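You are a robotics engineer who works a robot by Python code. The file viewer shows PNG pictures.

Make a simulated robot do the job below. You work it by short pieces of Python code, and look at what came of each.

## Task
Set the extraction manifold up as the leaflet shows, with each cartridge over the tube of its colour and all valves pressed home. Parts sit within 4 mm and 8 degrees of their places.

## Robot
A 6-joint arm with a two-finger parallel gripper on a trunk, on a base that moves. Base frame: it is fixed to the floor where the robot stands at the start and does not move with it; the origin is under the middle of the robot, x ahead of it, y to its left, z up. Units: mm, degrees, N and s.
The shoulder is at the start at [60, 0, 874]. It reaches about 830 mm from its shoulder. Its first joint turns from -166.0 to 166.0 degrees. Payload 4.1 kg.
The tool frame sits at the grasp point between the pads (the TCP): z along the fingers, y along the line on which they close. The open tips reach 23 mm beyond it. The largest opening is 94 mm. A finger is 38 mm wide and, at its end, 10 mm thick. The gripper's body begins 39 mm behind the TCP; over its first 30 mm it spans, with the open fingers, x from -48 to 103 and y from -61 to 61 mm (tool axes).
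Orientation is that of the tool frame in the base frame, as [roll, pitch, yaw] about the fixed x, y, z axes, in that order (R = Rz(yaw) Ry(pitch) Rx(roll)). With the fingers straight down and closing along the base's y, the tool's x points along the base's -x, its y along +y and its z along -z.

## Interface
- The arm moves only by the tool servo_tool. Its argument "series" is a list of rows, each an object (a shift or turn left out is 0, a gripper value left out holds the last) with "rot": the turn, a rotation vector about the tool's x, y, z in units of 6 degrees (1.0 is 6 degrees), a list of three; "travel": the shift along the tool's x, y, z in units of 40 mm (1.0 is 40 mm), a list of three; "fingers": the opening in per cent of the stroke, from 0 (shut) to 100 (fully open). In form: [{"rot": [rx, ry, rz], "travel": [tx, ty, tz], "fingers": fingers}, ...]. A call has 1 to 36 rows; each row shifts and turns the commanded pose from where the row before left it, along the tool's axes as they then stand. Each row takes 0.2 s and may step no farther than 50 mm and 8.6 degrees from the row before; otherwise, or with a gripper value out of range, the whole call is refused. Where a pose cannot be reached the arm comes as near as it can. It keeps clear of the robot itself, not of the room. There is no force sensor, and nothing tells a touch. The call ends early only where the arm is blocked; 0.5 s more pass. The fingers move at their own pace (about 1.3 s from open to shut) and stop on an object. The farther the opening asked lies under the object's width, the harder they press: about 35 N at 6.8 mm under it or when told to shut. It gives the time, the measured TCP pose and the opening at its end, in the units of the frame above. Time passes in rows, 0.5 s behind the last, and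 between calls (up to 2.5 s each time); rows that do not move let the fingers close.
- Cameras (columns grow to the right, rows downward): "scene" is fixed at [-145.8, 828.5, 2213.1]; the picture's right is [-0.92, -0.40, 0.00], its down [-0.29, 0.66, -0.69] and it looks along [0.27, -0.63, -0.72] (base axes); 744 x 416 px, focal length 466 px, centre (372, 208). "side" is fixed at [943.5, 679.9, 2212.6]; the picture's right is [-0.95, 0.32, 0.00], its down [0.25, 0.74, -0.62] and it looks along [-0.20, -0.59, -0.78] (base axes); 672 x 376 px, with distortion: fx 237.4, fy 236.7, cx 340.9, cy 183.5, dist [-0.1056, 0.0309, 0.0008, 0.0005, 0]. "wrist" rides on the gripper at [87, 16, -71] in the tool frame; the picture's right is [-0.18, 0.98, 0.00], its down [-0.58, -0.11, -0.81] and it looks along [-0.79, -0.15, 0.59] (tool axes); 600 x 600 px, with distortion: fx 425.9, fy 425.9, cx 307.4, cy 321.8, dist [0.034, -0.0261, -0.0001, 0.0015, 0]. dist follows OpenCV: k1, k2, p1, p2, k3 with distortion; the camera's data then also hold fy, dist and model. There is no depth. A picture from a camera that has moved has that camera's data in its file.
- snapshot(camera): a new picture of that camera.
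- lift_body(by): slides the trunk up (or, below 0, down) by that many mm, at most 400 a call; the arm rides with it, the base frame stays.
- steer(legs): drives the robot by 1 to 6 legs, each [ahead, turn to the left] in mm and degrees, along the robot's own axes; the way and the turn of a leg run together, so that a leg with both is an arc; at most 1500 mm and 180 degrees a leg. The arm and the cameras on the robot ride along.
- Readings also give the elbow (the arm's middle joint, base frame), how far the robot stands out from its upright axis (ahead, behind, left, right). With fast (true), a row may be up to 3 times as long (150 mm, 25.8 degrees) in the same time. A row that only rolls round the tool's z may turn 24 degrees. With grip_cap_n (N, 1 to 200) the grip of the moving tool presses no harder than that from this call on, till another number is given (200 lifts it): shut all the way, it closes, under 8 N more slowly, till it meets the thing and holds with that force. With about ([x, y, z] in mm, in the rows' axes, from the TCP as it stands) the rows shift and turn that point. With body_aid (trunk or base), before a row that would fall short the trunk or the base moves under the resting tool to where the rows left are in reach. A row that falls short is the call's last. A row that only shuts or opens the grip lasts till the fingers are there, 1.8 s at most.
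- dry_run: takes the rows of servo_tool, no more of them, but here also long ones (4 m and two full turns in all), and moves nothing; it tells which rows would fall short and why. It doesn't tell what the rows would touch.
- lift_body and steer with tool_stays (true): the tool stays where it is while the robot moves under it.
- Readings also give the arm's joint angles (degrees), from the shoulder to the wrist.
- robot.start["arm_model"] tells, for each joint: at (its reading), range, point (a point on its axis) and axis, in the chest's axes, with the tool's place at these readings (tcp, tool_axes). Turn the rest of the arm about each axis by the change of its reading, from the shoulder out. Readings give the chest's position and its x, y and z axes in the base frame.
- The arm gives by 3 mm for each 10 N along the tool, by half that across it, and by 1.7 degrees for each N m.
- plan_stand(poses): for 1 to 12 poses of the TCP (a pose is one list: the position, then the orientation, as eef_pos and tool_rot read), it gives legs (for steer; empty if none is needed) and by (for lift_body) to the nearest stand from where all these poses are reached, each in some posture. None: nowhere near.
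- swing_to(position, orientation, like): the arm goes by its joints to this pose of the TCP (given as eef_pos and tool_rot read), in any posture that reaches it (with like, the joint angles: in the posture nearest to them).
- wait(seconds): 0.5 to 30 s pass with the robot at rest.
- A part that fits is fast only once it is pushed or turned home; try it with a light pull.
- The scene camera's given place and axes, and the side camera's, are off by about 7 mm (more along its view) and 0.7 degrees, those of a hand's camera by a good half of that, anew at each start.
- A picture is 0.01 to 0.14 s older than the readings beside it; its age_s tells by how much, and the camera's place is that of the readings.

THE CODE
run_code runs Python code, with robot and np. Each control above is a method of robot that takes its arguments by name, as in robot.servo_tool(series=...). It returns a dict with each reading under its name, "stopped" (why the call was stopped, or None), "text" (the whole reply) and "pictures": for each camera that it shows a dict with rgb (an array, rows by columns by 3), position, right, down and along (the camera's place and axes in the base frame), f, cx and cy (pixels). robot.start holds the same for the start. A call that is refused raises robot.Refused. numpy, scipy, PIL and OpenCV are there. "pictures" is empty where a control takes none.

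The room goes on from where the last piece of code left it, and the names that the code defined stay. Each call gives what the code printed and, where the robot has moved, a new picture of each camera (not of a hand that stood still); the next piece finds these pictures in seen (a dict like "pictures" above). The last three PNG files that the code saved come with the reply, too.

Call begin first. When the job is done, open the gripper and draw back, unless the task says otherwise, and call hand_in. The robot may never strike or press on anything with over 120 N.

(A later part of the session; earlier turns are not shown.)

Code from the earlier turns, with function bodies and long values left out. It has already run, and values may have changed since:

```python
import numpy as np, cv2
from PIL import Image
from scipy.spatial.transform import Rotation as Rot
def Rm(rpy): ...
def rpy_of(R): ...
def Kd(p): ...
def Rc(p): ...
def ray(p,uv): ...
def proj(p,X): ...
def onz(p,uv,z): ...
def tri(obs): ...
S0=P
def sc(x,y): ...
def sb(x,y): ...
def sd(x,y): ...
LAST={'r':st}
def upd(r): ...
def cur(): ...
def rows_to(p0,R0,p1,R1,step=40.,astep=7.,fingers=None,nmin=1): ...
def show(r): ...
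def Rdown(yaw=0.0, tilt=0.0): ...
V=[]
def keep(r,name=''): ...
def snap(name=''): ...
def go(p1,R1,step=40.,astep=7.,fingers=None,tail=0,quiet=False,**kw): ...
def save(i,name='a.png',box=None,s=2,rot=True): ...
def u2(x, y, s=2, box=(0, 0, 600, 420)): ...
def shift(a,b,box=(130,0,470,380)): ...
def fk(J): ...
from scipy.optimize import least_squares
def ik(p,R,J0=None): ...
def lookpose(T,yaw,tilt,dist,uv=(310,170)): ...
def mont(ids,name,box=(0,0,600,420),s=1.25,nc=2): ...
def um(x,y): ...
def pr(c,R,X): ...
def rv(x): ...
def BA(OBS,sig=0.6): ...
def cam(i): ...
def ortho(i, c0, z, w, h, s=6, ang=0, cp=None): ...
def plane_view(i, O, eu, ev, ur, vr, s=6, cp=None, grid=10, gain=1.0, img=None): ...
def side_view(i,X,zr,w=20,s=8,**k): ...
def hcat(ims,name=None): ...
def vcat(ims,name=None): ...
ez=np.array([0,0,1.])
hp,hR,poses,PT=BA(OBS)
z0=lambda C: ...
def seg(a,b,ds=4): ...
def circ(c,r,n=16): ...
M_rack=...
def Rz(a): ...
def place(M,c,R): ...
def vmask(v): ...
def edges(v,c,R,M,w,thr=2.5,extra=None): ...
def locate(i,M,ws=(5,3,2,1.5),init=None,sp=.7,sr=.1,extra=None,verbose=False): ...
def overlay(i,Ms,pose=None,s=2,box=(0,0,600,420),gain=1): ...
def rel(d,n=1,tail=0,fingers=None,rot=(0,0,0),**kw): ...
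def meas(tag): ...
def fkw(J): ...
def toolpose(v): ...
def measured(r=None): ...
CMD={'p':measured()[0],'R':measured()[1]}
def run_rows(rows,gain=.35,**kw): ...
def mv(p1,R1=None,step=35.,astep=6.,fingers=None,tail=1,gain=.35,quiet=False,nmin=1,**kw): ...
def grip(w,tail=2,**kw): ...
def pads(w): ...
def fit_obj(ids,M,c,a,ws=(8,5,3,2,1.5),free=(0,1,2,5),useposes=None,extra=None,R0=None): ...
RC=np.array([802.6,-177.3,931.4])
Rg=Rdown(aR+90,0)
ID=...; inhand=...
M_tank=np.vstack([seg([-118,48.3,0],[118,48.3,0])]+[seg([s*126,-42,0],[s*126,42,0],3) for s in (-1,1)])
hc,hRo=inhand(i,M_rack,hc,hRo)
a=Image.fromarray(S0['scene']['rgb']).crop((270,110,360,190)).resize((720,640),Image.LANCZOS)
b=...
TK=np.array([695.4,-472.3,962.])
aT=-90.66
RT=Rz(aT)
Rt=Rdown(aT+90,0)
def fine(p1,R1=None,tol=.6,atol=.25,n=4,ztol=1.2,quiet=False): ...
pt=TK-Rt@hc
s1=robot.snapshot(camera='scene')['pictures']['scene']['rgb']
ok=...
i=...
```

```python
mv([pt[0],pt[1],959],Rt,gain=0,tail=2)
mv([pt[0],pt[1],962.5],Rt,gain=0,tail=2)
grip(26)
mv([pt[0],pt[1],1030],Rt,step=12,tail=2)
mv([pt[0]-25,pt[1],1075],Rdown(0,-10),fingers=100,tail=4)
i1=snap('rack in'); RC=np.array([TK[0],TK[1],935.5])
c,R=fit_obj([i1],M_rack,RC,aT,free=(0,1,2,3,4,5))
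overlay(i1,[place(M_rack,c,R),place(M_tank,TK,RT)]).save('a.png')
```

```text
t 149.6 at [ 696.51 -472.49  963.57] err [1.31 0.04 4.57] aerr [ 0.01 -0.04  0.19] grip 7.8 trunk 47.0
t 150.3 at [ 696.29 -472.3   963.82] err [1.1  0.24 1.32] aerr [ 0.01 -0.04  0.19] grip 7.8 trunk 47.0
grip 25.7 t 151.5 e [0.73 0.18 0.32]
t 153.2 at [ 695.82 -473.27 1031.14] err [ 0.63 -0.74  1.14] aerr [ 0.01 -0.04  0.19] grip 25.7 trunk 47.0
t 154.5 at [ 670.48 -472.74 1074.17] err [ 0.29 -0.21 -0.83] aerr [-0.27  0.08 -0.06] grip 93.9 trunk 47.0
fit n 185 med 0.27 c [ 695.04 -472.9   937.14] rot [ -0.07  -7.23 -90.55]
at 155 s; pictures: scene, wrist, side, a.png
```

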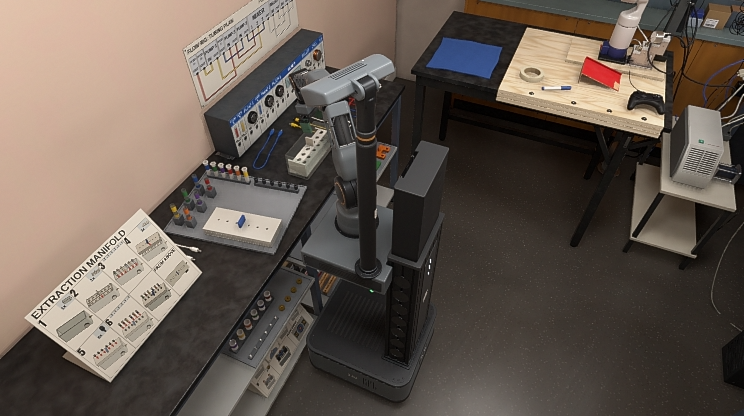

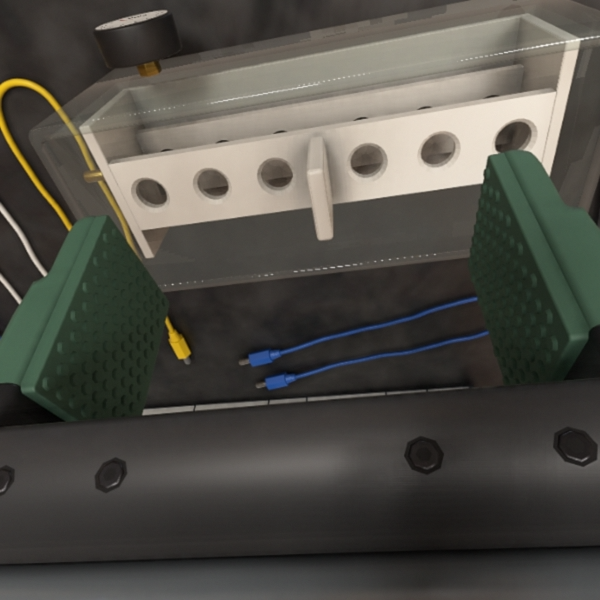

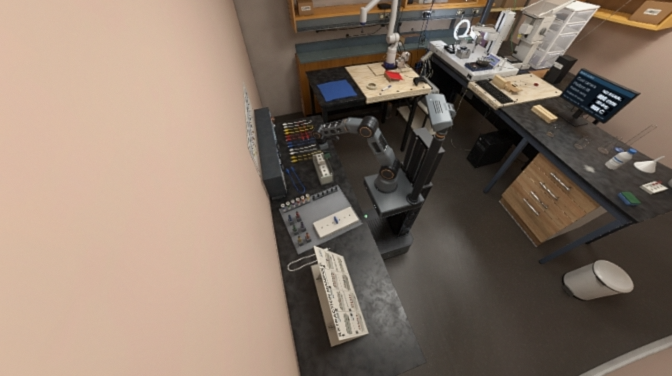

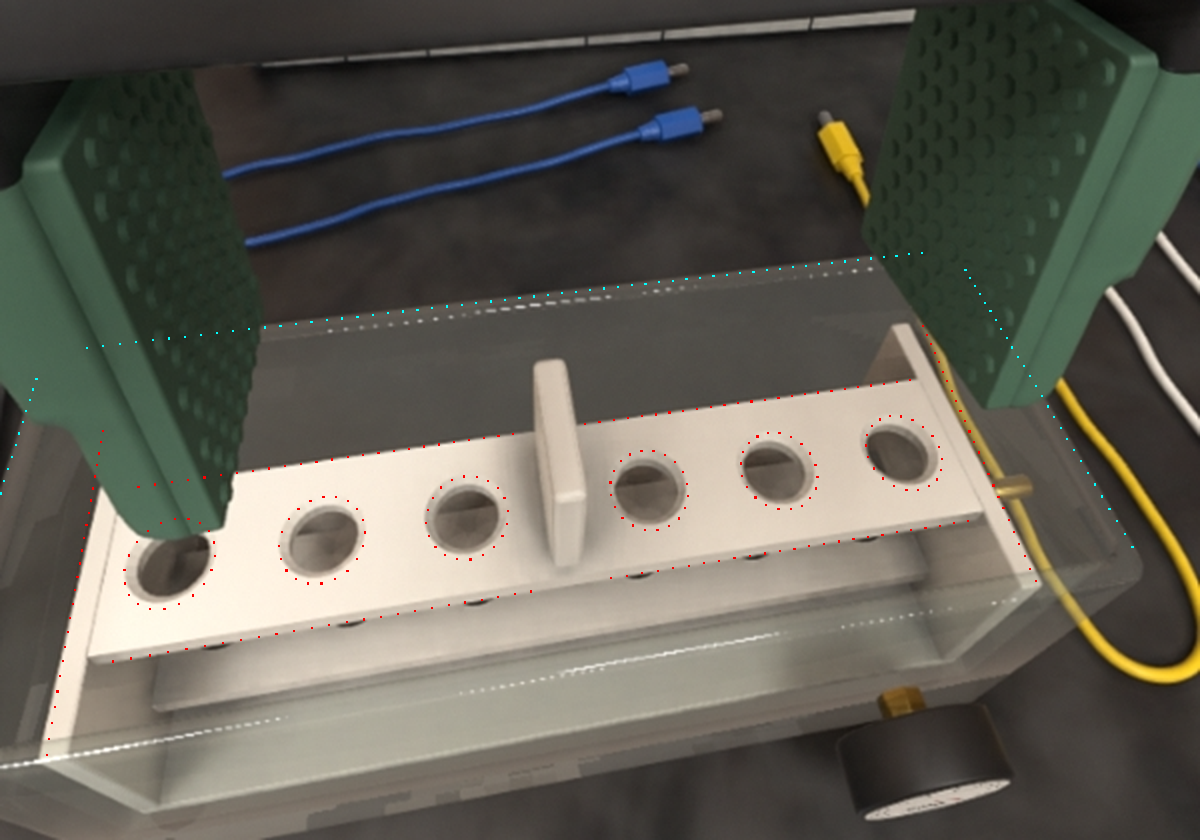

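```python
ids=[i1]
for a in [([TK[0],TK[1]+10,936],-90,-15,260),([TK[0],TK[1]-10,936],89,-15,260)]:
    p,R=lookpose(*a); mv(p,R,tail=3); ids.append(snap('rack in'))
RC=np.array([696.3,-472.5,935.8])
for i in ids: fit_obj([i],M_rack,RC,aT+.15,free=(0,1,5),ws=(2,1.5))
c,R=fit_obj(ids,M_rack,RC,aT+.15,free=(0,1,2,5),ws=(2,1.5,1.5)); RC,RR=c,R; rackviews=ids
hcat([overlay(i,[place(M_rack,c,R),place(M_tank,TK,RT)],s=1.4) for i in ids[1:]],'a.png')
tv=[]
mv([780,-250,1120],Rdown(80,0),quiet=True)
for a in [([960,-40,930],85,0,260),([975,-70,930],35,10,260),([965,0,930],-10,10,260),([965,-40,930],-60,0,260)]:
    p,R=lookpose(*a); print(p,ik(p,R)); mv(p,R,tail=3); tv.append(snap('tubes'))
mont(tv,'b.png'); print(tv)
```

```text
t 158.4 at [ 705.56 -445.96 1089.19] err [ 1.39 -0.39 -0.16] aerr [0.37 0.04 0.35] grip 93.9 trunk 47.0
t 165.1 at [ 685.74 -499.13 1089.  ] err [-0.6  -0.25 -0.35] aerr [ 0.04  0.41 -0.07] grip 93.9 trunk 47.0
fit n 228 med 0.25 c [ 696.81 -472.65  935.8 ] rot [  0.     0.   -90.54]
fit n 194 med 0.22 c [ 697.38 -471.94  935.8 ] rot [  0.     0.   -90.56]
fit n 190 med 0.27 c [ 696.52 -473.7   935.8 ] rot [  0.     0.   -90.63]
fit n 590 med 0.42 c [ 697.08 -472.66  935.02] rot [  0.     0.   -90.55]
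[ 946.4   -94.87 1073.79] (array([ -6.8,  53. ,   0. ,  46.5,  -0. ,  80.5, -79.3]), 0.0)
t 169.3 at [ 946.35  -94.18 1074.75] err [-0.04  0.69  0.96] aerr [ 0.11 -0.16 -0.11] grip 93.9 trunk 47.0
[ 904.46 -108.69 1061.91] (array([ -4.2,  37.1,   0. ,  76.7,   6.2,  57.8, -34.9]), 0.0)
t 171.8 at [ 903.54 -107.35 1062.05] err [-0.92  1.33  0.14] aerr [-0.    0.16  0.02] grip 93.9 trunk 47.0
[ 887.77   22.52 1061.91] (array([-20.6,  38.9,   0. ,  73.8,  -5.7,  58.7,  32.1]), 0.0)
t 174.1 at [ 885.93   23.74 1061.41] err [-1.83  1.21 -0.5 ] aerr [-0.13 -0.05  0.08] grip 93.9 trunk 47.0
[ 944.67   12.75 1073.79] (array([-16.6,  60.3,   0. ,  33.2,  -0. ,  86.5,  75.5]), 0.0)
t 176.6 at [ 944.33   12.42 1074.62] err [-0.34 -0.33  0.83] aerr [-0.14  0.09  0.17] grip 93.9 trunk 47.0
[71, 72, 73, 74]
at 177 s; pictures: scene, wrist, side, a.png, b.png
```

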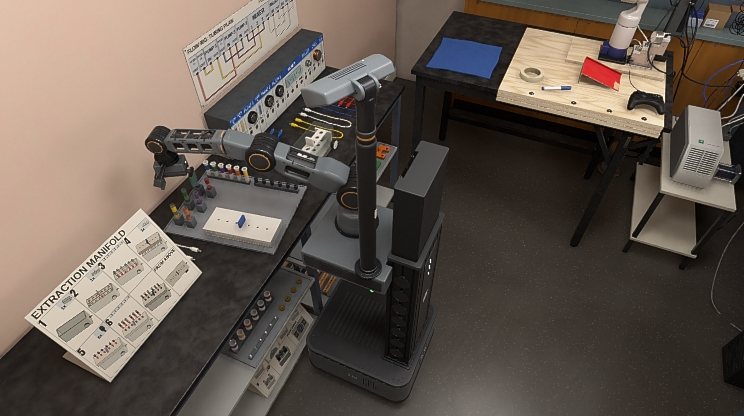

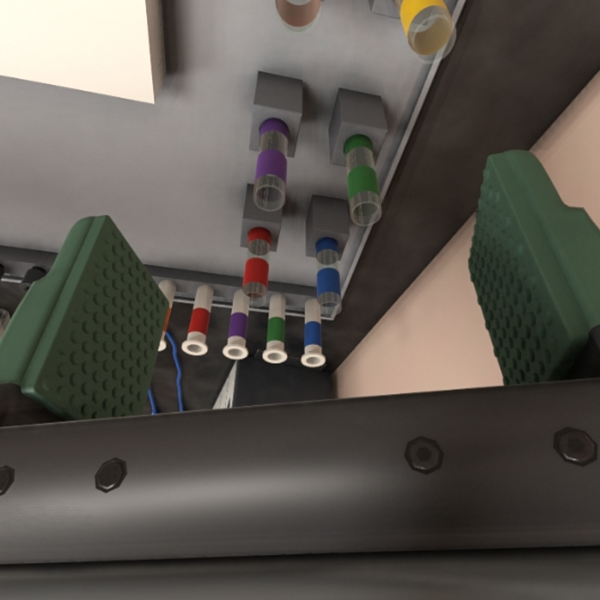

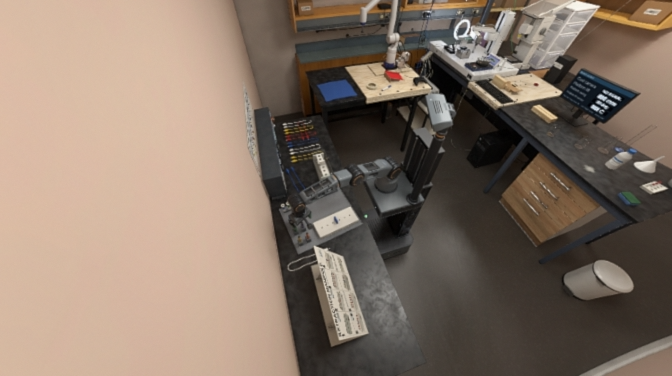

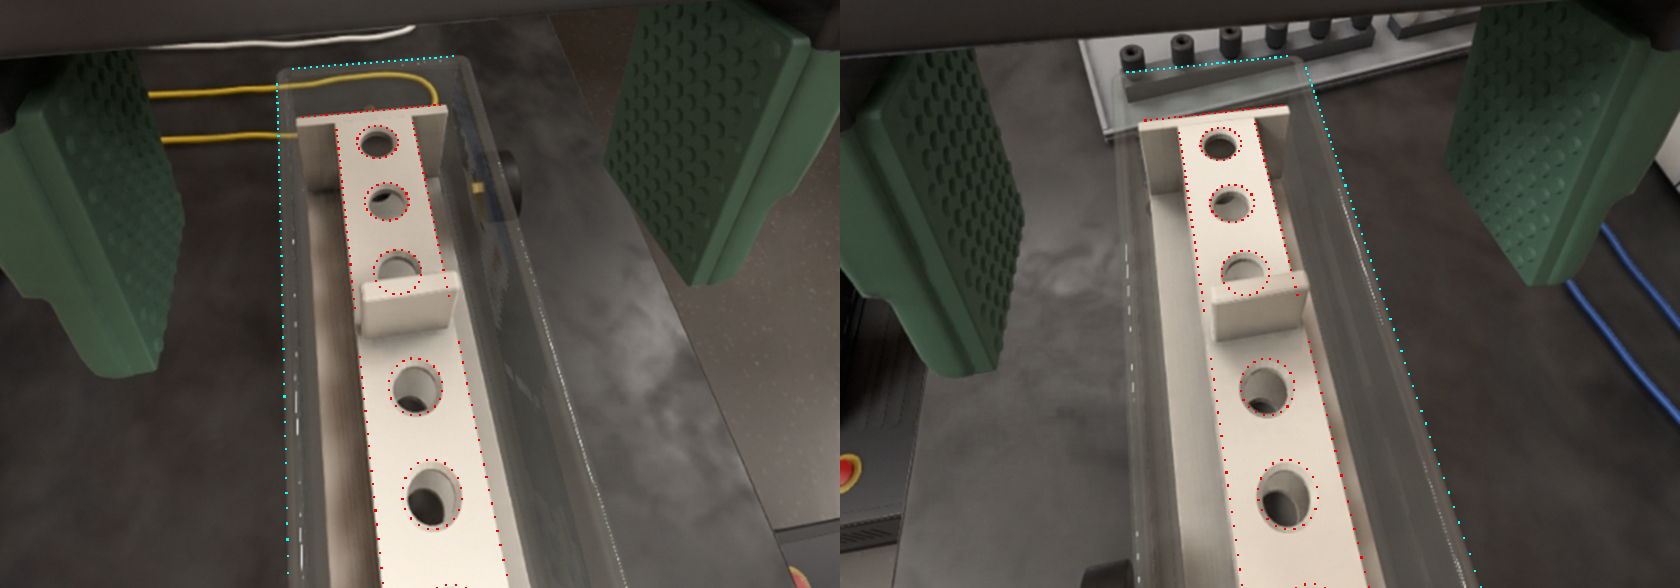

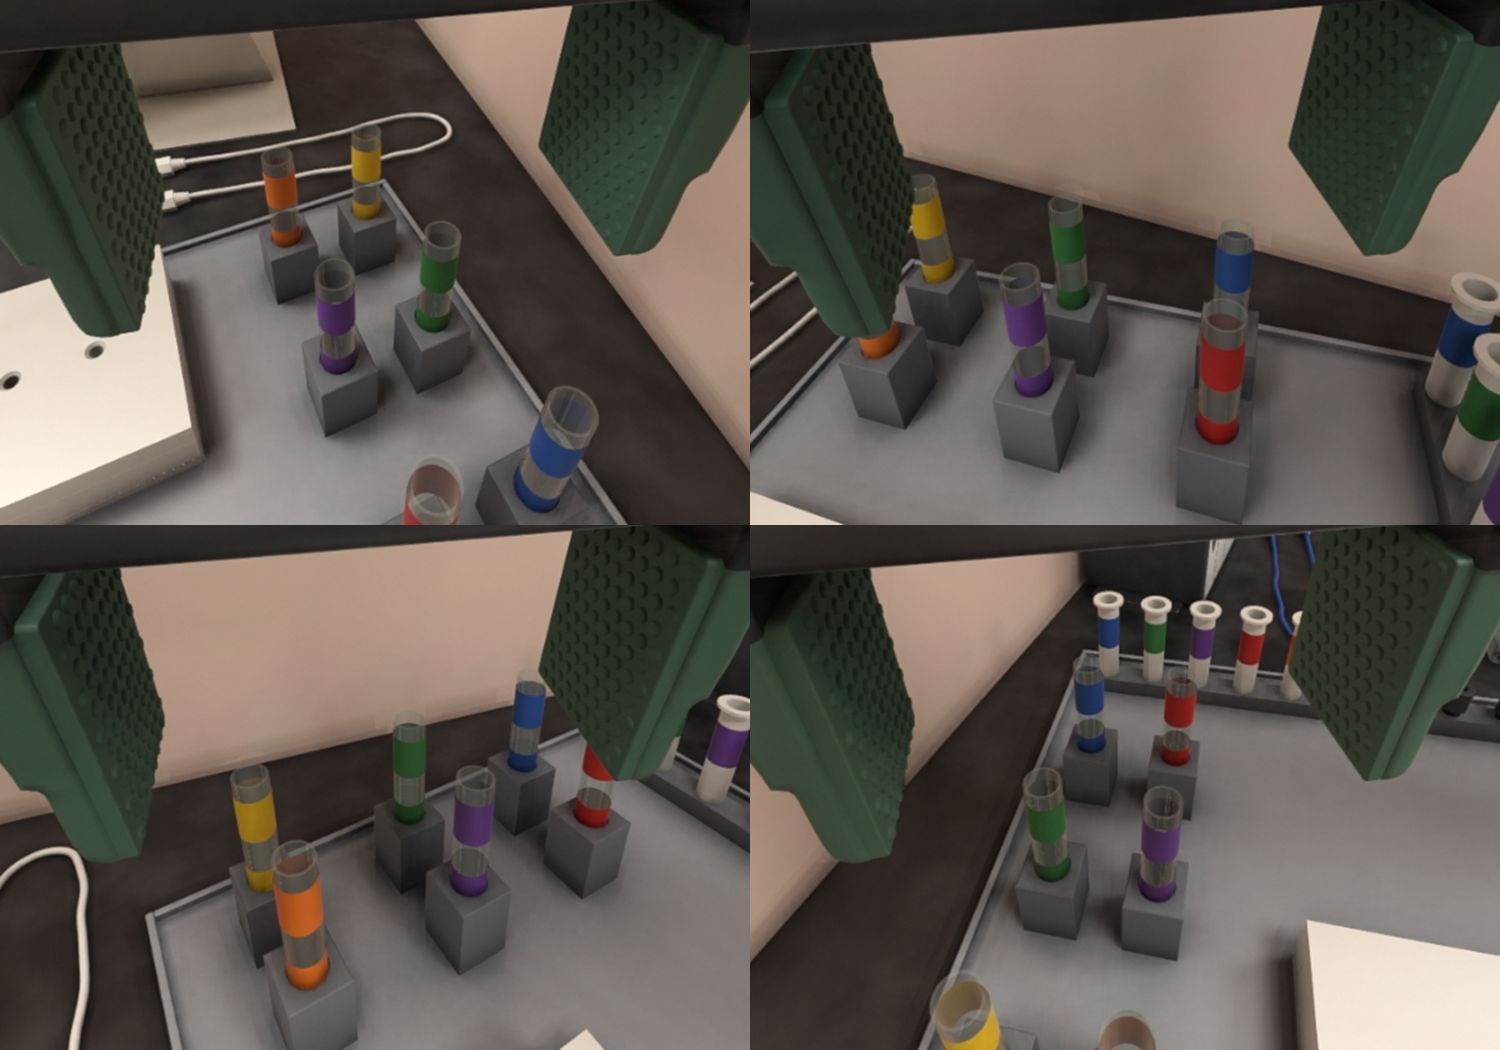

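```python
RC=np.array([696.9,-472.7,935.3]); aR=-90.56; RR=Rz(aR)
def cyl_model(c,top,ax,sils,arcs,r):
    # c camera; top: point on the axis; ax: unit axis, pointing up; sils: (d0,d1) depth ranges under top; arcs: depths of front arcs
    d=c-top; d=d-ax*(d@ax); D=np.linalg.norm(d); e1=d/D; e2=np.cross(ax,e1); out=[]
    for s_ in sils:
        rr=s_[2] if len(s_)>2 else r
        for sg in (-1,1):
            o=rr*(e1*rr/D+sg*e2*np.sqrt(1-(rr/D)**2)); out.append(seg(top+o-ax*s_[0],top+o-ax*s_[1],1.))
    for a_ in arcs:
        dz,rr,lim=(a_ if isinstance(a_,tuple) else (a_,r,65))
        th=np.radians(np.linspace(-lim,lim,int(lim/5)))[:,None]
        out.append(np.c_[top-ax*dz+rr*(e1*np.cos(th)+e2*np.sin(th)),-e1*np.sin(th)+e2*np.cos(th)])
    return np.vstack(out)
HUE=dict(r=0,o=20,y=46,g=120,b=218,p=272)
def colmap(v,col):
    key='cm'+col
    if key not in v:
        im=cv2.GaussianBlur(v['rgb'].astype(np.float32),(0,0),.7); ch=im-im.mean(2,keepdims=True)
        ref=cv2.cvtColor(np.array([[[HUE[col],1,1]]],np.float32),cv2.COLOR_HSV2RGB)[0,0]; ref=ref-ref.mean(); ref/=np.linalg.norm(ref)
        m=np.zeros((600,600),bool); yy,xx=np.mgrid[:600,:600]; m|=yy>420-xx*.085; m[:4]=1;m[:,:4]=1;m[:,-4:]=1
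        v[key]={'rgb':v['rgb'],'gray':(ch@ref).astype(float),'mask':m if col=='g' else vmask(v)}
    return v[key]
def fit_tube(ids,col,top,free=(0,1),ws=(4,2.5,1.5),cams=None,ax0=ez,hs=(9,31,51),r=8.15,quiet=False,sils=((13,28),(54,58)),pri=.02):
    cams=cams or {i:cam(i) for i in ids}; free=list(free); y=np.zeros(len(free)); top=np.array(top,float)
    def par(y):
        x=np.zeros(9);x[free]=y; return top+x[:3],rv([x[3],x[4],0])@ax0,np.array(hs)+x[5:8][:len(hs)],r+x[8]
    def Mx(i,y):
        t,a,h,r_=par(y); return cyl_model(cams[i][0],t,a,sils,list(h),r_)
    for w in ws:
        E={i:edges(colmap(V[i],col),*cams[i],Mx(i,y),w,thr=4) for i in ids}
        def f(y): return np.concatenate([((pr(*cams[i],Mx(i,y)[E[i][0],:3])-E[i][1][E[i][0]])*E[i][2][E[i][0]]).sum(1) for i in ids]+[y*pri])
        s=least_squares(f,y,loss='soft_l1',f_scale=.4); y=s.x
    t,a,h,r_=par(y)
    if not quiet: print(col,'n',len(s.fun),'med',np.median(np.abs(s.fun)).round(2),'top',t,'bottom',t-95*a,'h',h,'r',round(r_,2))
    return t,a
PT['To']=tri([(V[71],um(278,157)),(V[73],um(295,860)),(V[29],um(422,226))])[0]; print(PT['To'])
TV=dict(r=[16,17,18,19,72,73,74,30,29],o=[71,73,29,17],y=[71,72,73,18,29],g=[71,72,73,74,17,18,29],b=[71,72,73,74,16,17,18,19],p=[71,72,73,74,17,18,29])
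for c_ in 'roygbp':
    t=PT['T'+c_].copy(); t[2]=965.2
    fit_tube(TV[c_],c_,t,free=(0,1,3,4,5,6,7,8))
```

```text
[936.16  38.55 964.51]
Traceback (most recent call last):
  File "code39", line 41, in <module>
    fit_tube(TV[c_],c_,t,free=(0,1,3,4,5,6,7,8))
    ~~~~~~~~^^^^^^^^^^^^^^^^^^^^^^^^^^^^^^^^^^^^
  File "code39", line 33, in fit_tube
    s=least_squares(f,y,loss='soft_l1',f_scale=.4); y=s.x
  File "code39", line 32, in f
    def f(y): return np.concatenate([((pr(*cams[i],Mx(i,y)[E[i][0],:3])-E[i][1][E[i][0]])*E[i][2][E[i][0]]).sum(1) for i in ids]+[y*pri])
                                                   ~~~~~~~^^^^^^^^^^^^
IndexError: boolean index did not match indexed array along axis 0; size of axis is 75 but size of corresponding boolean axis is 77
at 177 s; pictures: none, as the robot has not moved
```

```python
def seg(a,b,ds=4):
    a=np.array(a,float);b=np.array(b,float);n=max(2,int(np.linalg.norm(b-a)/ds+1e-3));t=(np.arange(n)+.5)/n
    return np.c_[a+t[:,None]*(b-a),np.tile((b-a)/np.linalg.norm(b-a),(n,1))]
TF={}
for c_ in 'roygbp':
    t=PT['T'+c_].copy(); t[2]=965.2
    TF[c_]=fit_tube(TV[c_],c_,t,free=(0,1,3,4,5,6,7,8))
hcat([side_view(i,TF[c_][0],(895,975),w=15,s=9) for c_,i in zip('roygbp',(72,73,73,72,72,72))],'a.png')
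```

```text
r n 656 med 0.32 top [ 957.6  -119.23  965.2 ] bottom [ 957.57 -119.24  870.2 ] h [ 7.45 29.47 47.46] r 8.03
o n 307 med 0.34 top [932.75  39.31 965.2 ] bottom [932.67  38.93 870.2 ] h [ 8.   30.2  48.02] r 8.18
y n 372 med 0.31 top [982.33  47.07 965.2 ] bottom [982.33  46.6  870.2 ] h [ 7.68 29.56 47.58] r 8.13
g n 475 med 0.31 top [994.88 -32.37 965.2 ] bottom [994.51 -32.56 870.2 ] h [ 7.84 29.5  47.61] r 8.03
b n 586 med 0.33 top [1007.25 -111.81  965.2 ] bottom [1007.06 -111.7   870.2 ] h [ 7.65 29.51 47.69] r 8.0
p n 500 med 0.34 top [945.14 -40.19 965.2 ] bottom [944.96 -40.32 870.2 ] h [ 7.71 29.57 47.66] r 8.02
at 177 s; pictures: a.png
```

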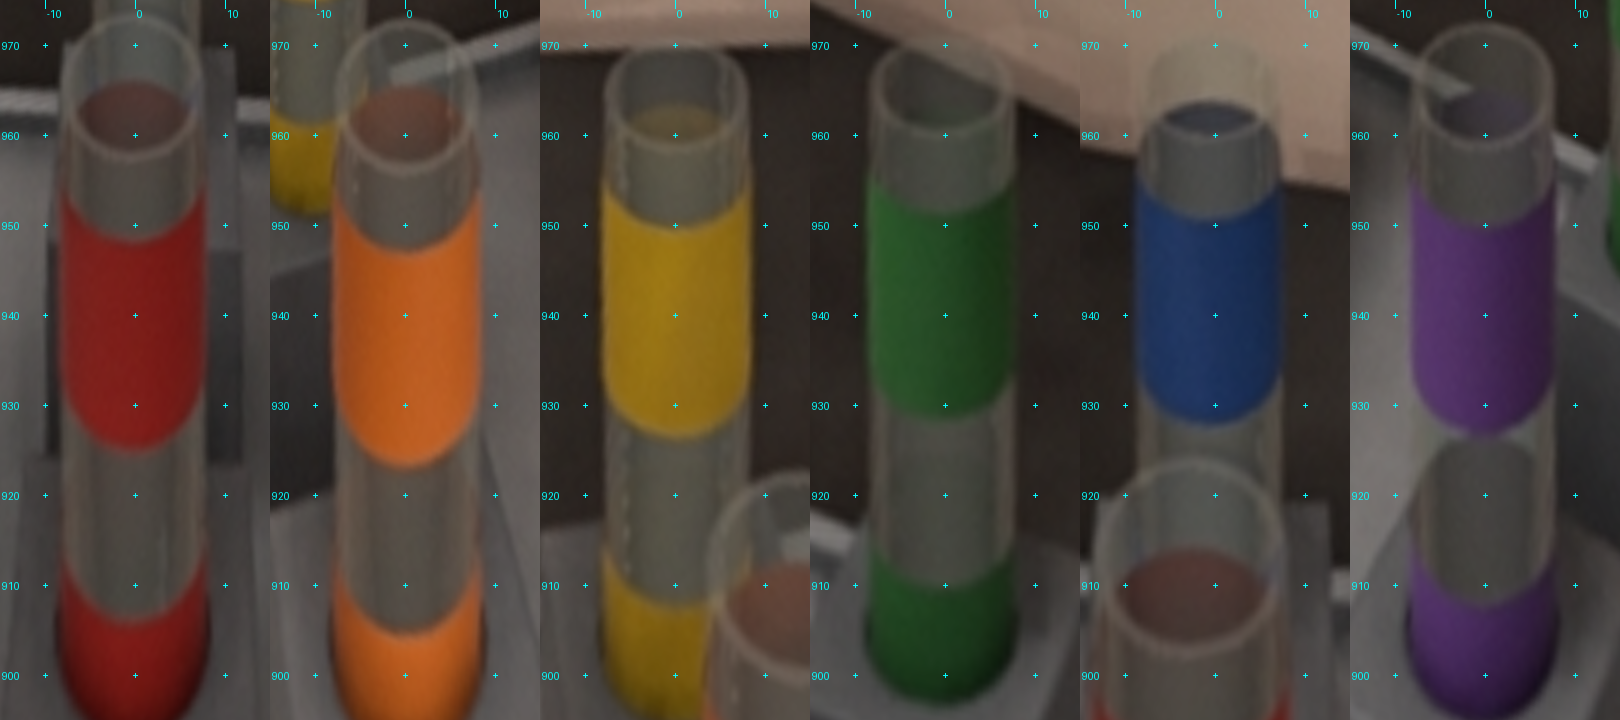

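```python
HS=(7.7,29.55,47.65)
TP={c_:np.r_[(TF[c_][0][:2]+(TF[c_][0]-30*TF[c_][1])[:2])/2,965.2] for c_ in 'roygbp'}
def look2(yaw): return np.array([np.cos(np.radians(yaw)),np.sin(np.radians(yaw)),0])
def tube_overlay(i,top,ax,c=None,L=95,**k):
    cp=c or cam(i); M=cyl_model(cp[0],top,ax,[(0,L-8)],list(HS)+[(0,8,180)],8.03)
    return overlay(i,[M],ID if c else None,**k)
def hover_tube(col,yaw,tilt,d):
    R=Rdown(yaw,tilt); p=TP[col]-d*look2(yaw)
    mv(p+[-15,0,85],R,fingers=36,tail=1,quiet=True); mv(p+[0,0,42],R,step=20,tail=2); 
    i=snap('hover '+col); t,a=fit_tube([i],col,TP[col],hs=HS,r=8.03,sils=((11,27),(51,57)))
    print('off',t-TP[col]); return i,t
mv([900,-60,1090],Rdown(0,0),quiet=True)
i,t=hover_tube('r',9,0,5)
tube_overlay(i,TP['r'],ez).save('a.png')
```

```text
t 181.3 at [ 953.7  -119.43 1006.97] err [ 1.05  0.59 -0.23] aerr [-0.24  0.14 -0.13] grip 34.4 trunk 47.0
r n 85 med 0.16 top [ 956.39 -119.25  965.2 ] bottom [ 956.39 -119.25  870.2 ] h [ 7.7  29.55 47.65] r 8.03
off [-1.2  -0.01  0.  ]
at 181 s; pictures: scene, wrist, side, a.png
```

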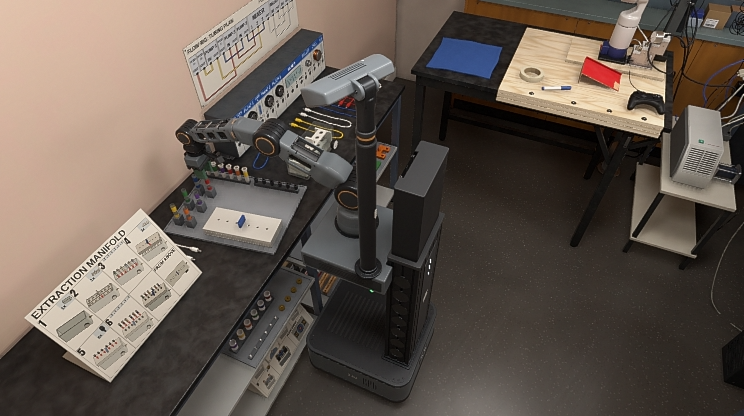

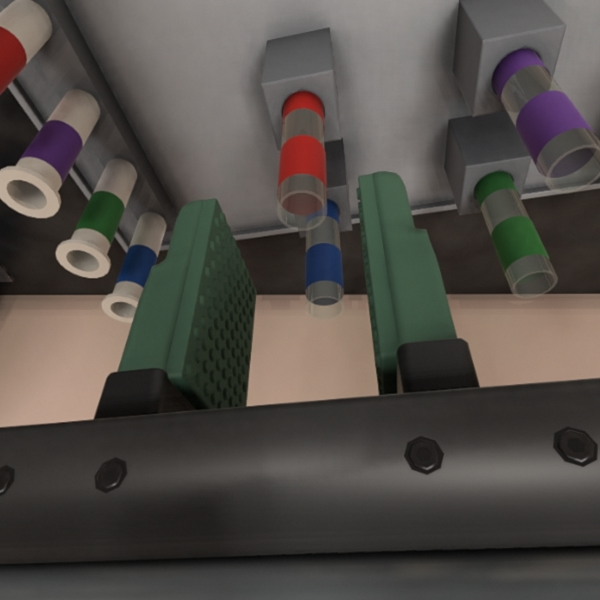

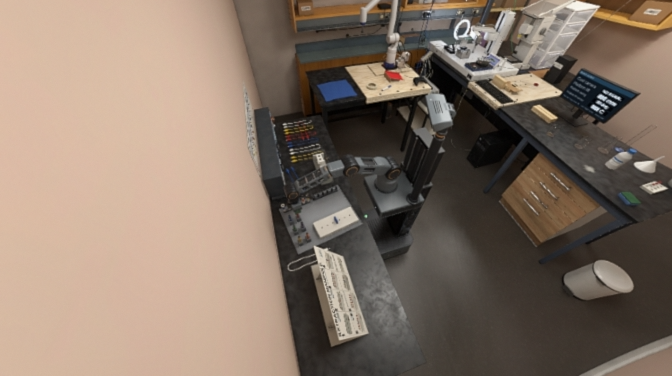

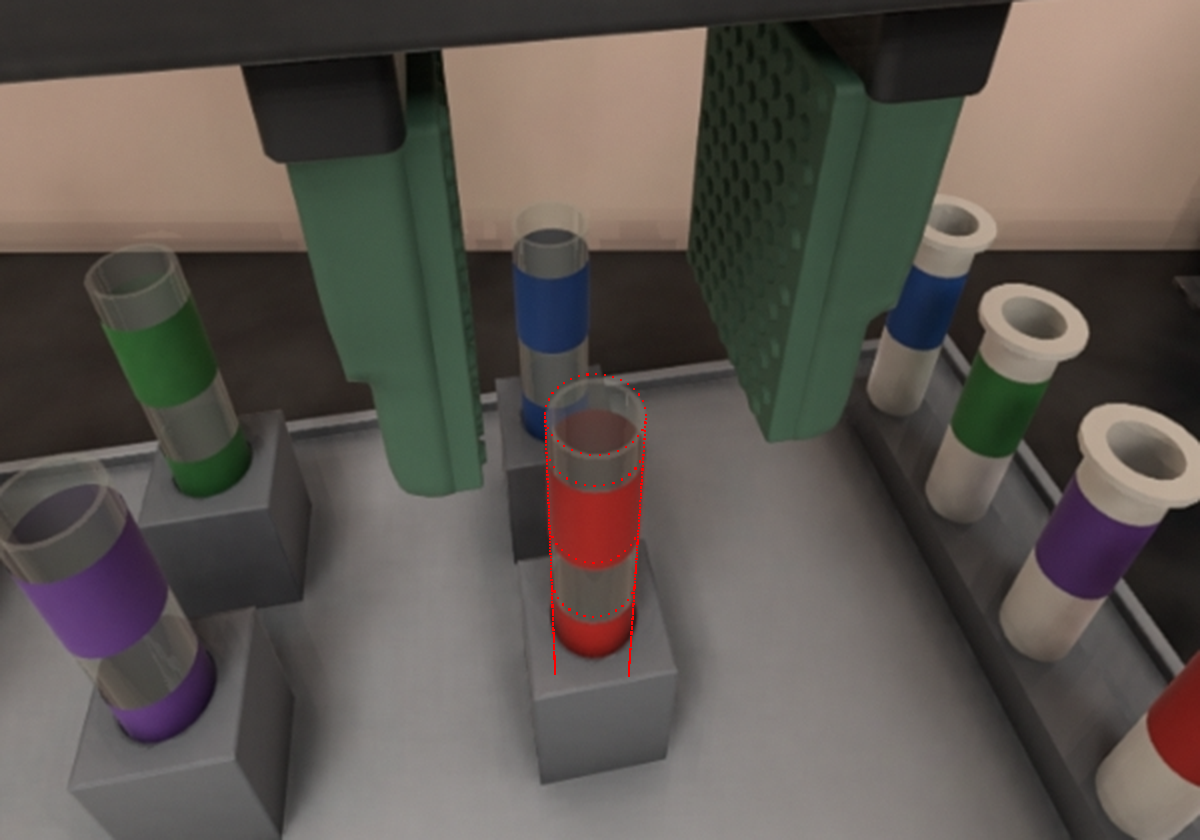

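```python
HC=(hp,hR)
def tube_inhand(i,col,top,ax,free=(0,1,3,4),**k):
    return fit_tube([i],col,top,free=free,cams={i:HC},ax0=ax,hs=HS,r=8.03,**k)
def pick_tube(col,yaw,tilt,d,lift=48):
    R=Rdown(yaw,tilt); p=TP[col]-d*look2(yaw)+[0,0,1]
    mv(p,R,step=10,tail=1,quiet=True); fine(p,R,tol=.7,n=3)
    i=snap('at '+col); t,a=fit_tube([i],col,TP[col],hs=HS,r=8.03,sils=((11,27),(51,57)),quiet=True); print('off',t-TP[col])
    if np.linalg.norm(t-TP[col])>2.5: raise Exception('tube not there')
    r=grip(0,tail=3,grip_cap_n=18)
    i=snap('grip '+col); q,Q=toolpose(V[i]); t0=Q.T@(TP[col]-q); a0=Q.T@ez; print('expected',t0)
    t1,a1=tube_inhand(i,col,t0,a0,free=(0,1,2,3,4),sils=((22,28),(50,57)),pri=.3)
    mv(CMD['p']+[0,0,lift],R,step=8,tail=2)
    i=snap('lifted '+col); t2,a2=tube_inhand(i,col,t1,a1,free=(0,1,2,3,4),sils=((22,28),(50,60)),pri=.3)
    return i,t2,a2
i,th,ah=pick_tube('r',9,0,5)
tube_overlay(i,th,ah,c=HC).save('a.png')
c0=hp-th; c0-=ah*(c0@ah); c0/=np.linalg.norm(c0)
plane_view(i,th,np.cross(ah,c0),ah,(-20,20),(-115,15),8,cp=HC).save('b.png')
```

```text
fine 3 t 184.2 err [0.26 0.23 0.04] aerr [0.08 0.28 0.37]
off [-0.71  0.15  0.  ]
grip 15.3 t 186.4 e [-0.01 -0.03  0.29]
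expected [-4.98 -0.04  1.07]
r n 38 med 0.13 top [-4.4   0.44  1.2 ] bottom [-4.95 -0.57 96.19] h [ 7.7  29.55 47.65] r 8.03
t 188.1 at [ 951.7  -119.97 1013.43] err [-0.96  0.05 -0.77] aerr [-0.07  0.16  0.35] grip 15.3 trunk 47.0
r n 40 med 0.11 top [-4.11  0.45  1.02] bottom [-5.67 -0.34 96.  ] h [ 7.7  29.55 47.65] r 8.03
at 188 s; pictures: scene, wrist, side, a.png, b.png
```

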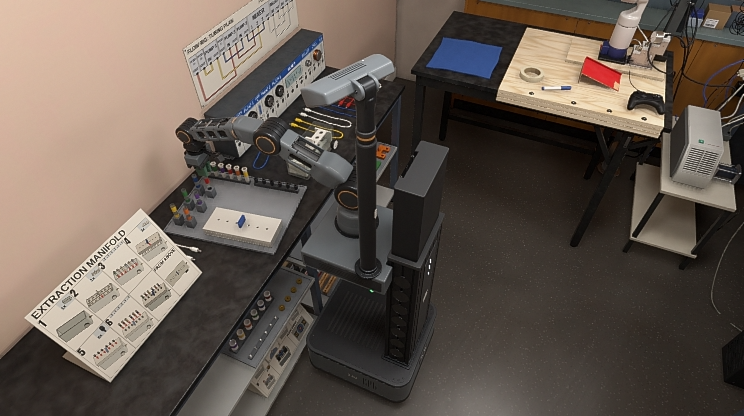

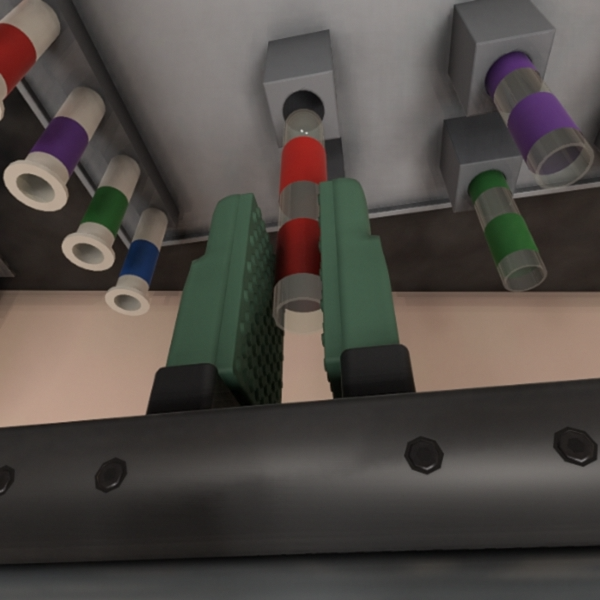

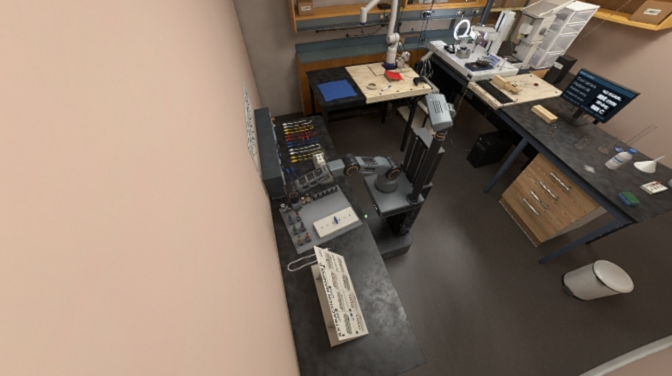

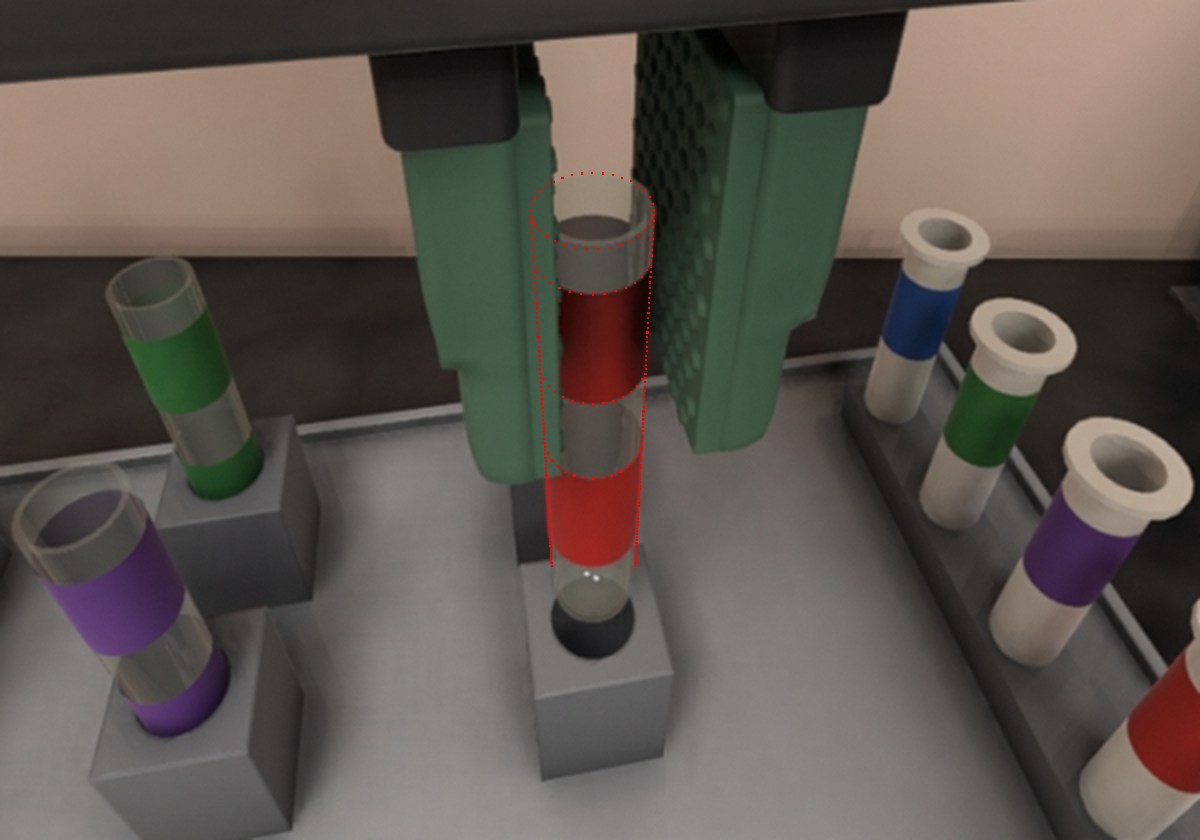

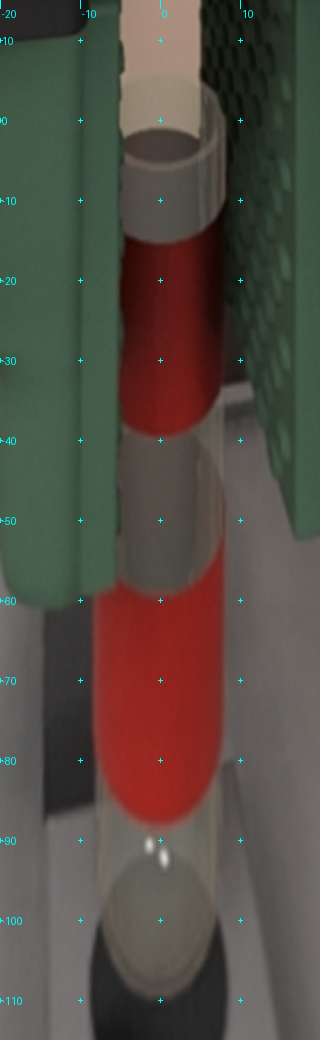

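```python
def fit_tube(ids,col,top,free=(0,1),ws=(4,2.5,1.5),cams=None,ax0=ez,hs=(9,31,51),r=8.15,quiet=False,sils=((13,28),(54,58)),pri=.02,L=95):
    cams=cams or {i:cam(i) for i in ids}; free=list(free); y=np.zeros(len(free)); top=np.array(top,float)
    def par(y):
        x=np.zeros(10);x[free]=y; return top+x[:3],rv([x[3],x[4],0])@ax0,np.array(hs)+x[5:9][:len(hs)],r+x[9]
    def Mx(i,y):
        t,a,h,r_=par(y); return cyl_model(cams[i][0],t,a,sils,list(h),r_)
    for w in ws:
        E={i:edges(colmap(V[i],col),*cams[i],Mx(i,y),w,thr=4) for i in ids}
        def f(y): return np.concatenate([((pr(*cams[i],Mx(i,y)[E[i][0],:3])-E[i][1][E[i][0]])*E[i][2][E[i][0]]).sum(1) for i in ids]+[y*pri])
        s=least_squares(f,y,loss='soft_l1',f_scale=.4); y=s.x
    t,a,h,r_=par(y)
    if not quiet: print(col,'n',len(s.fun),'med',np.median(np.abs(s.fun)).round(2),'top',t,'bottom',t-L*a,'h',h)
    return t,a
fit_tube([i],'r',[-4.6,.25,1.1],free=(0,1,2,3,8),cams={i:HC},ax0=-ez,hs=HS+(73.6,),r=8.03,sils=((10,28),(50,72)),pri=.1)
fit_tube([i],'r',[-4.6,.25,1.1],free=(0,1,2,3,4),cams={i:HC},ax0=-ez,hs=HS+(73.65,),r=8.03,sils=((10,28),(50,72)),pri=.1)
def tube_inhand(i,col,top,ax,free=(0,1,2,3,4),sils=((10,28),(50,72)),pri=.3,hs=HS+(73.65,),**k):
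    return fit_tube([i],col,top,free=free,cams={i:HC},ax0=ax,hs=hs,r=8.03,sils=sils,pri=pri,**k)
th,ah=tube_inhand(i,'r',np.array([-4.6,.25,1.1]),-ez)
UC=dict(g=-96,r=-60,y=-24,b=24,o=60,p=96)
def hole(col): return RC+RR@np.array([UC[col],0,0])
def upright(R,ah):
    a=R@ah; ax=np.cross(a,ez); return Rot.from_rotvec(ax).as_matrix()@R
def carry_tube(col,yaw,tilt,th,ah,via=None):
    R=upright(Rdown(yaw,tilt),ah); b=th-95*ah; H=hole(col)
    p=CMD['p'].copy(); dxy=p[:2]-np.array([340,-155]); p[:2]-=dxy/np.linalg.norm(dxy)*(12 if tilt else 0)
    mv([p[0],p[1],1060],step=20,tail=0,quiet=True,gain=0)
    q=H-R@b
    mv([800,-290,1100],Rdown((yaw+10)/2,tilt/2),step=28,tail=0,quiet=True,gain=0)
    mv(q+[0,0,62],R,step=25,tail=1,quiet=True)
    mv(q+[0,0,9],R,step=12,tail=1,quiet=True); fine(q+[0,0,9],R,n=3,tol=.7,atol=.35)
    i=snap('over '+col); t2,a2=tube_inhand(i,col,th,ah)
    c,Rr=fit_obj([i],M_rack,RC,aR,free=(0,1,5),ws=(4,2,1.5))
    pp,Q=toolpose(V[i]); bw=pp+Q@(t2-95*a2); Hs=c+Rr@np.array([UC[col],0,0]); print('tube end - hole',bw-Hs,'axis',Q@a2)
    M=cyl_model(cam(i)[0],pp+Q@t2,Q@a2,[(0,88)],list(HS)+[73.65],8.03)
    overlay(i,[place(M_rack,c,Rr),M]).save('a.png')
    return R,t2,a2,bw-Hs
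Rp,th,ah,e=carry_tube('r',aR,0,th,ah)
```

```text
r n 76 med 0.18 top [-5.68 -0.02  2.46] bottom [-5.68 -0.1  97.46] h [ 7.7  29.55 47.65 73.06]
r n 76 med 0.12 top [-3.52  0.49  0.41] bottom [-5.39 -0.06 95.39] h [ 7.7  29.55 47.65 73.65]
r n 76 med 0.14 top [-3.71  0.44  0.6 ] bottom [-5.45 -0.07 95.58] h [ 7.7  29.55 47.65 73.65]
fine 1 t 195.7 err [0.47 0.45 0.64] aerr [ 0.01  0.02 -0.09]
r n 78 med 0.13 top [-4.17  0.41  1.08] bottom [-5.69 -0.16 96.07] h [ 7.7  29.55 47.65 73.65]
fit n 91 med 0.27 c [ 697.45 -472.35  935.3 ] rot [  0.     0.   -90.68]
tube end - hole [-0.3  -0.19  9.18] axis [ 0. -0.  1.]
at 196 s; pictures: scene, wrist, side, a.png
```

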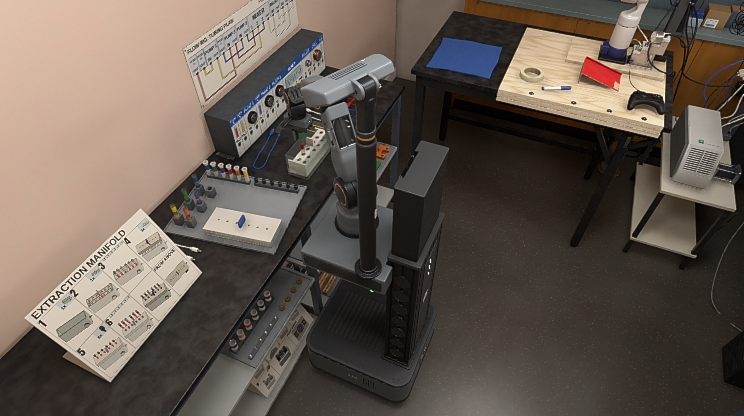

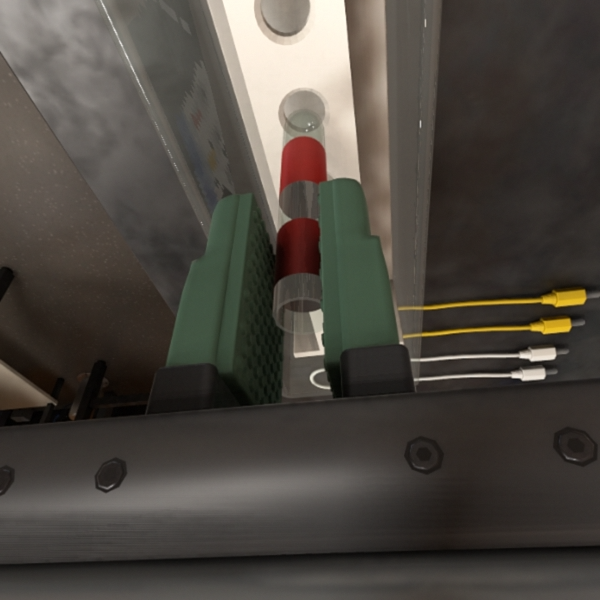

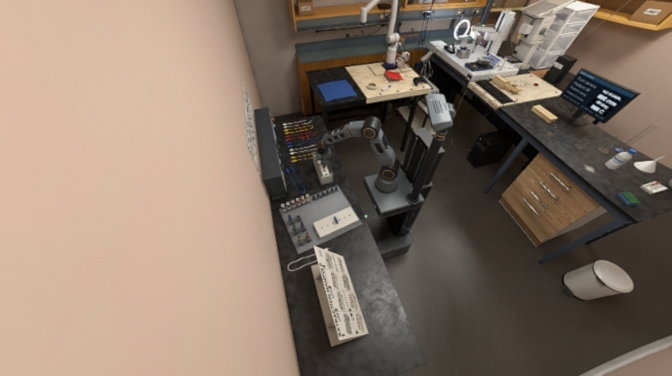

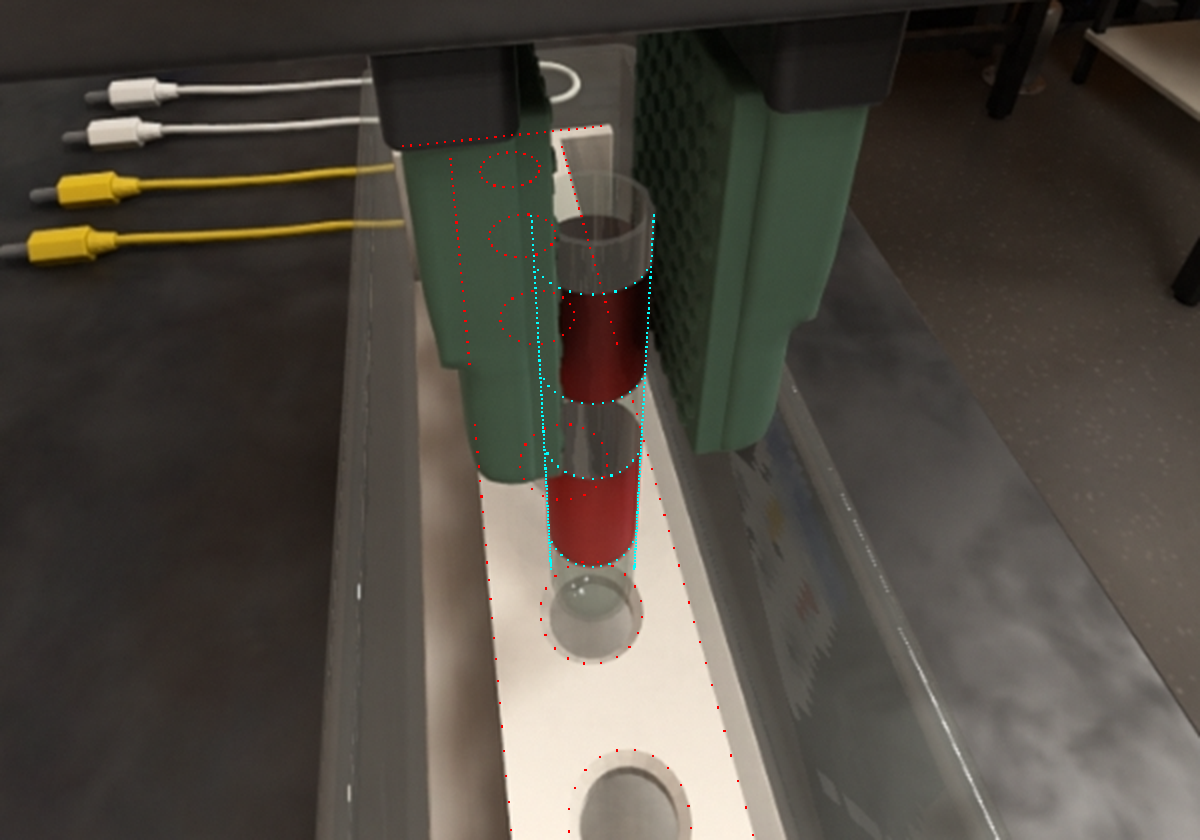

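```python
def slip(col,th,ah,i=None):
    i=snap('slip') if i is None else i
    t,a=tube_inhand(i,col,th,ah,free=(2,),sils=((10,28),),hs=HS[:2],quiet=True,ws=(6,3,1.5),pri=.02); return t[2]-th[2]
def lower_tube(col,R,th,ah,e,depths=(-6,-25,-42,-52,-58,-60,-62,-63.5,-65)):
    q,Q=measured(); p0=q-e; s0=slip(col,th,ah)    # TCP place with the tube's end at the hole's mouth
    for dz in depths:
        mv(p0+[0,0,dz],R,step=6,tail=1,gain=.4 if dz>-59 else 0,quiet=True)
        s=slip(col,th,ah)-s0; err=measured()[0]-(p0+[0,0,dz]); print(dz,'err',err,'slip',round(s,2))
        if abs(s)>.6 or err[2]>1.7: return dz+err[2]-s
    return dz
print(lower_tube('r',Rp,th,ah,e))
```

```text
-6 err [ 0.11 -0.11  0.84] slip 0.0
-25 err [ 0.22 -1.17 -0.61] slip 0.02
-42 err [ 0.65 -1.18  0.44] slip 0.03
-52 err [ 0.45 -1.35  0.76] slip 0.05
-58 err [ 0.29 -0.53  0.22] slip 0.03
-60 err [ 0.42 -0.38  2.43] slip 0.04
-57.606297699450366
at 201 s; pictures: scene, wrist, side
```

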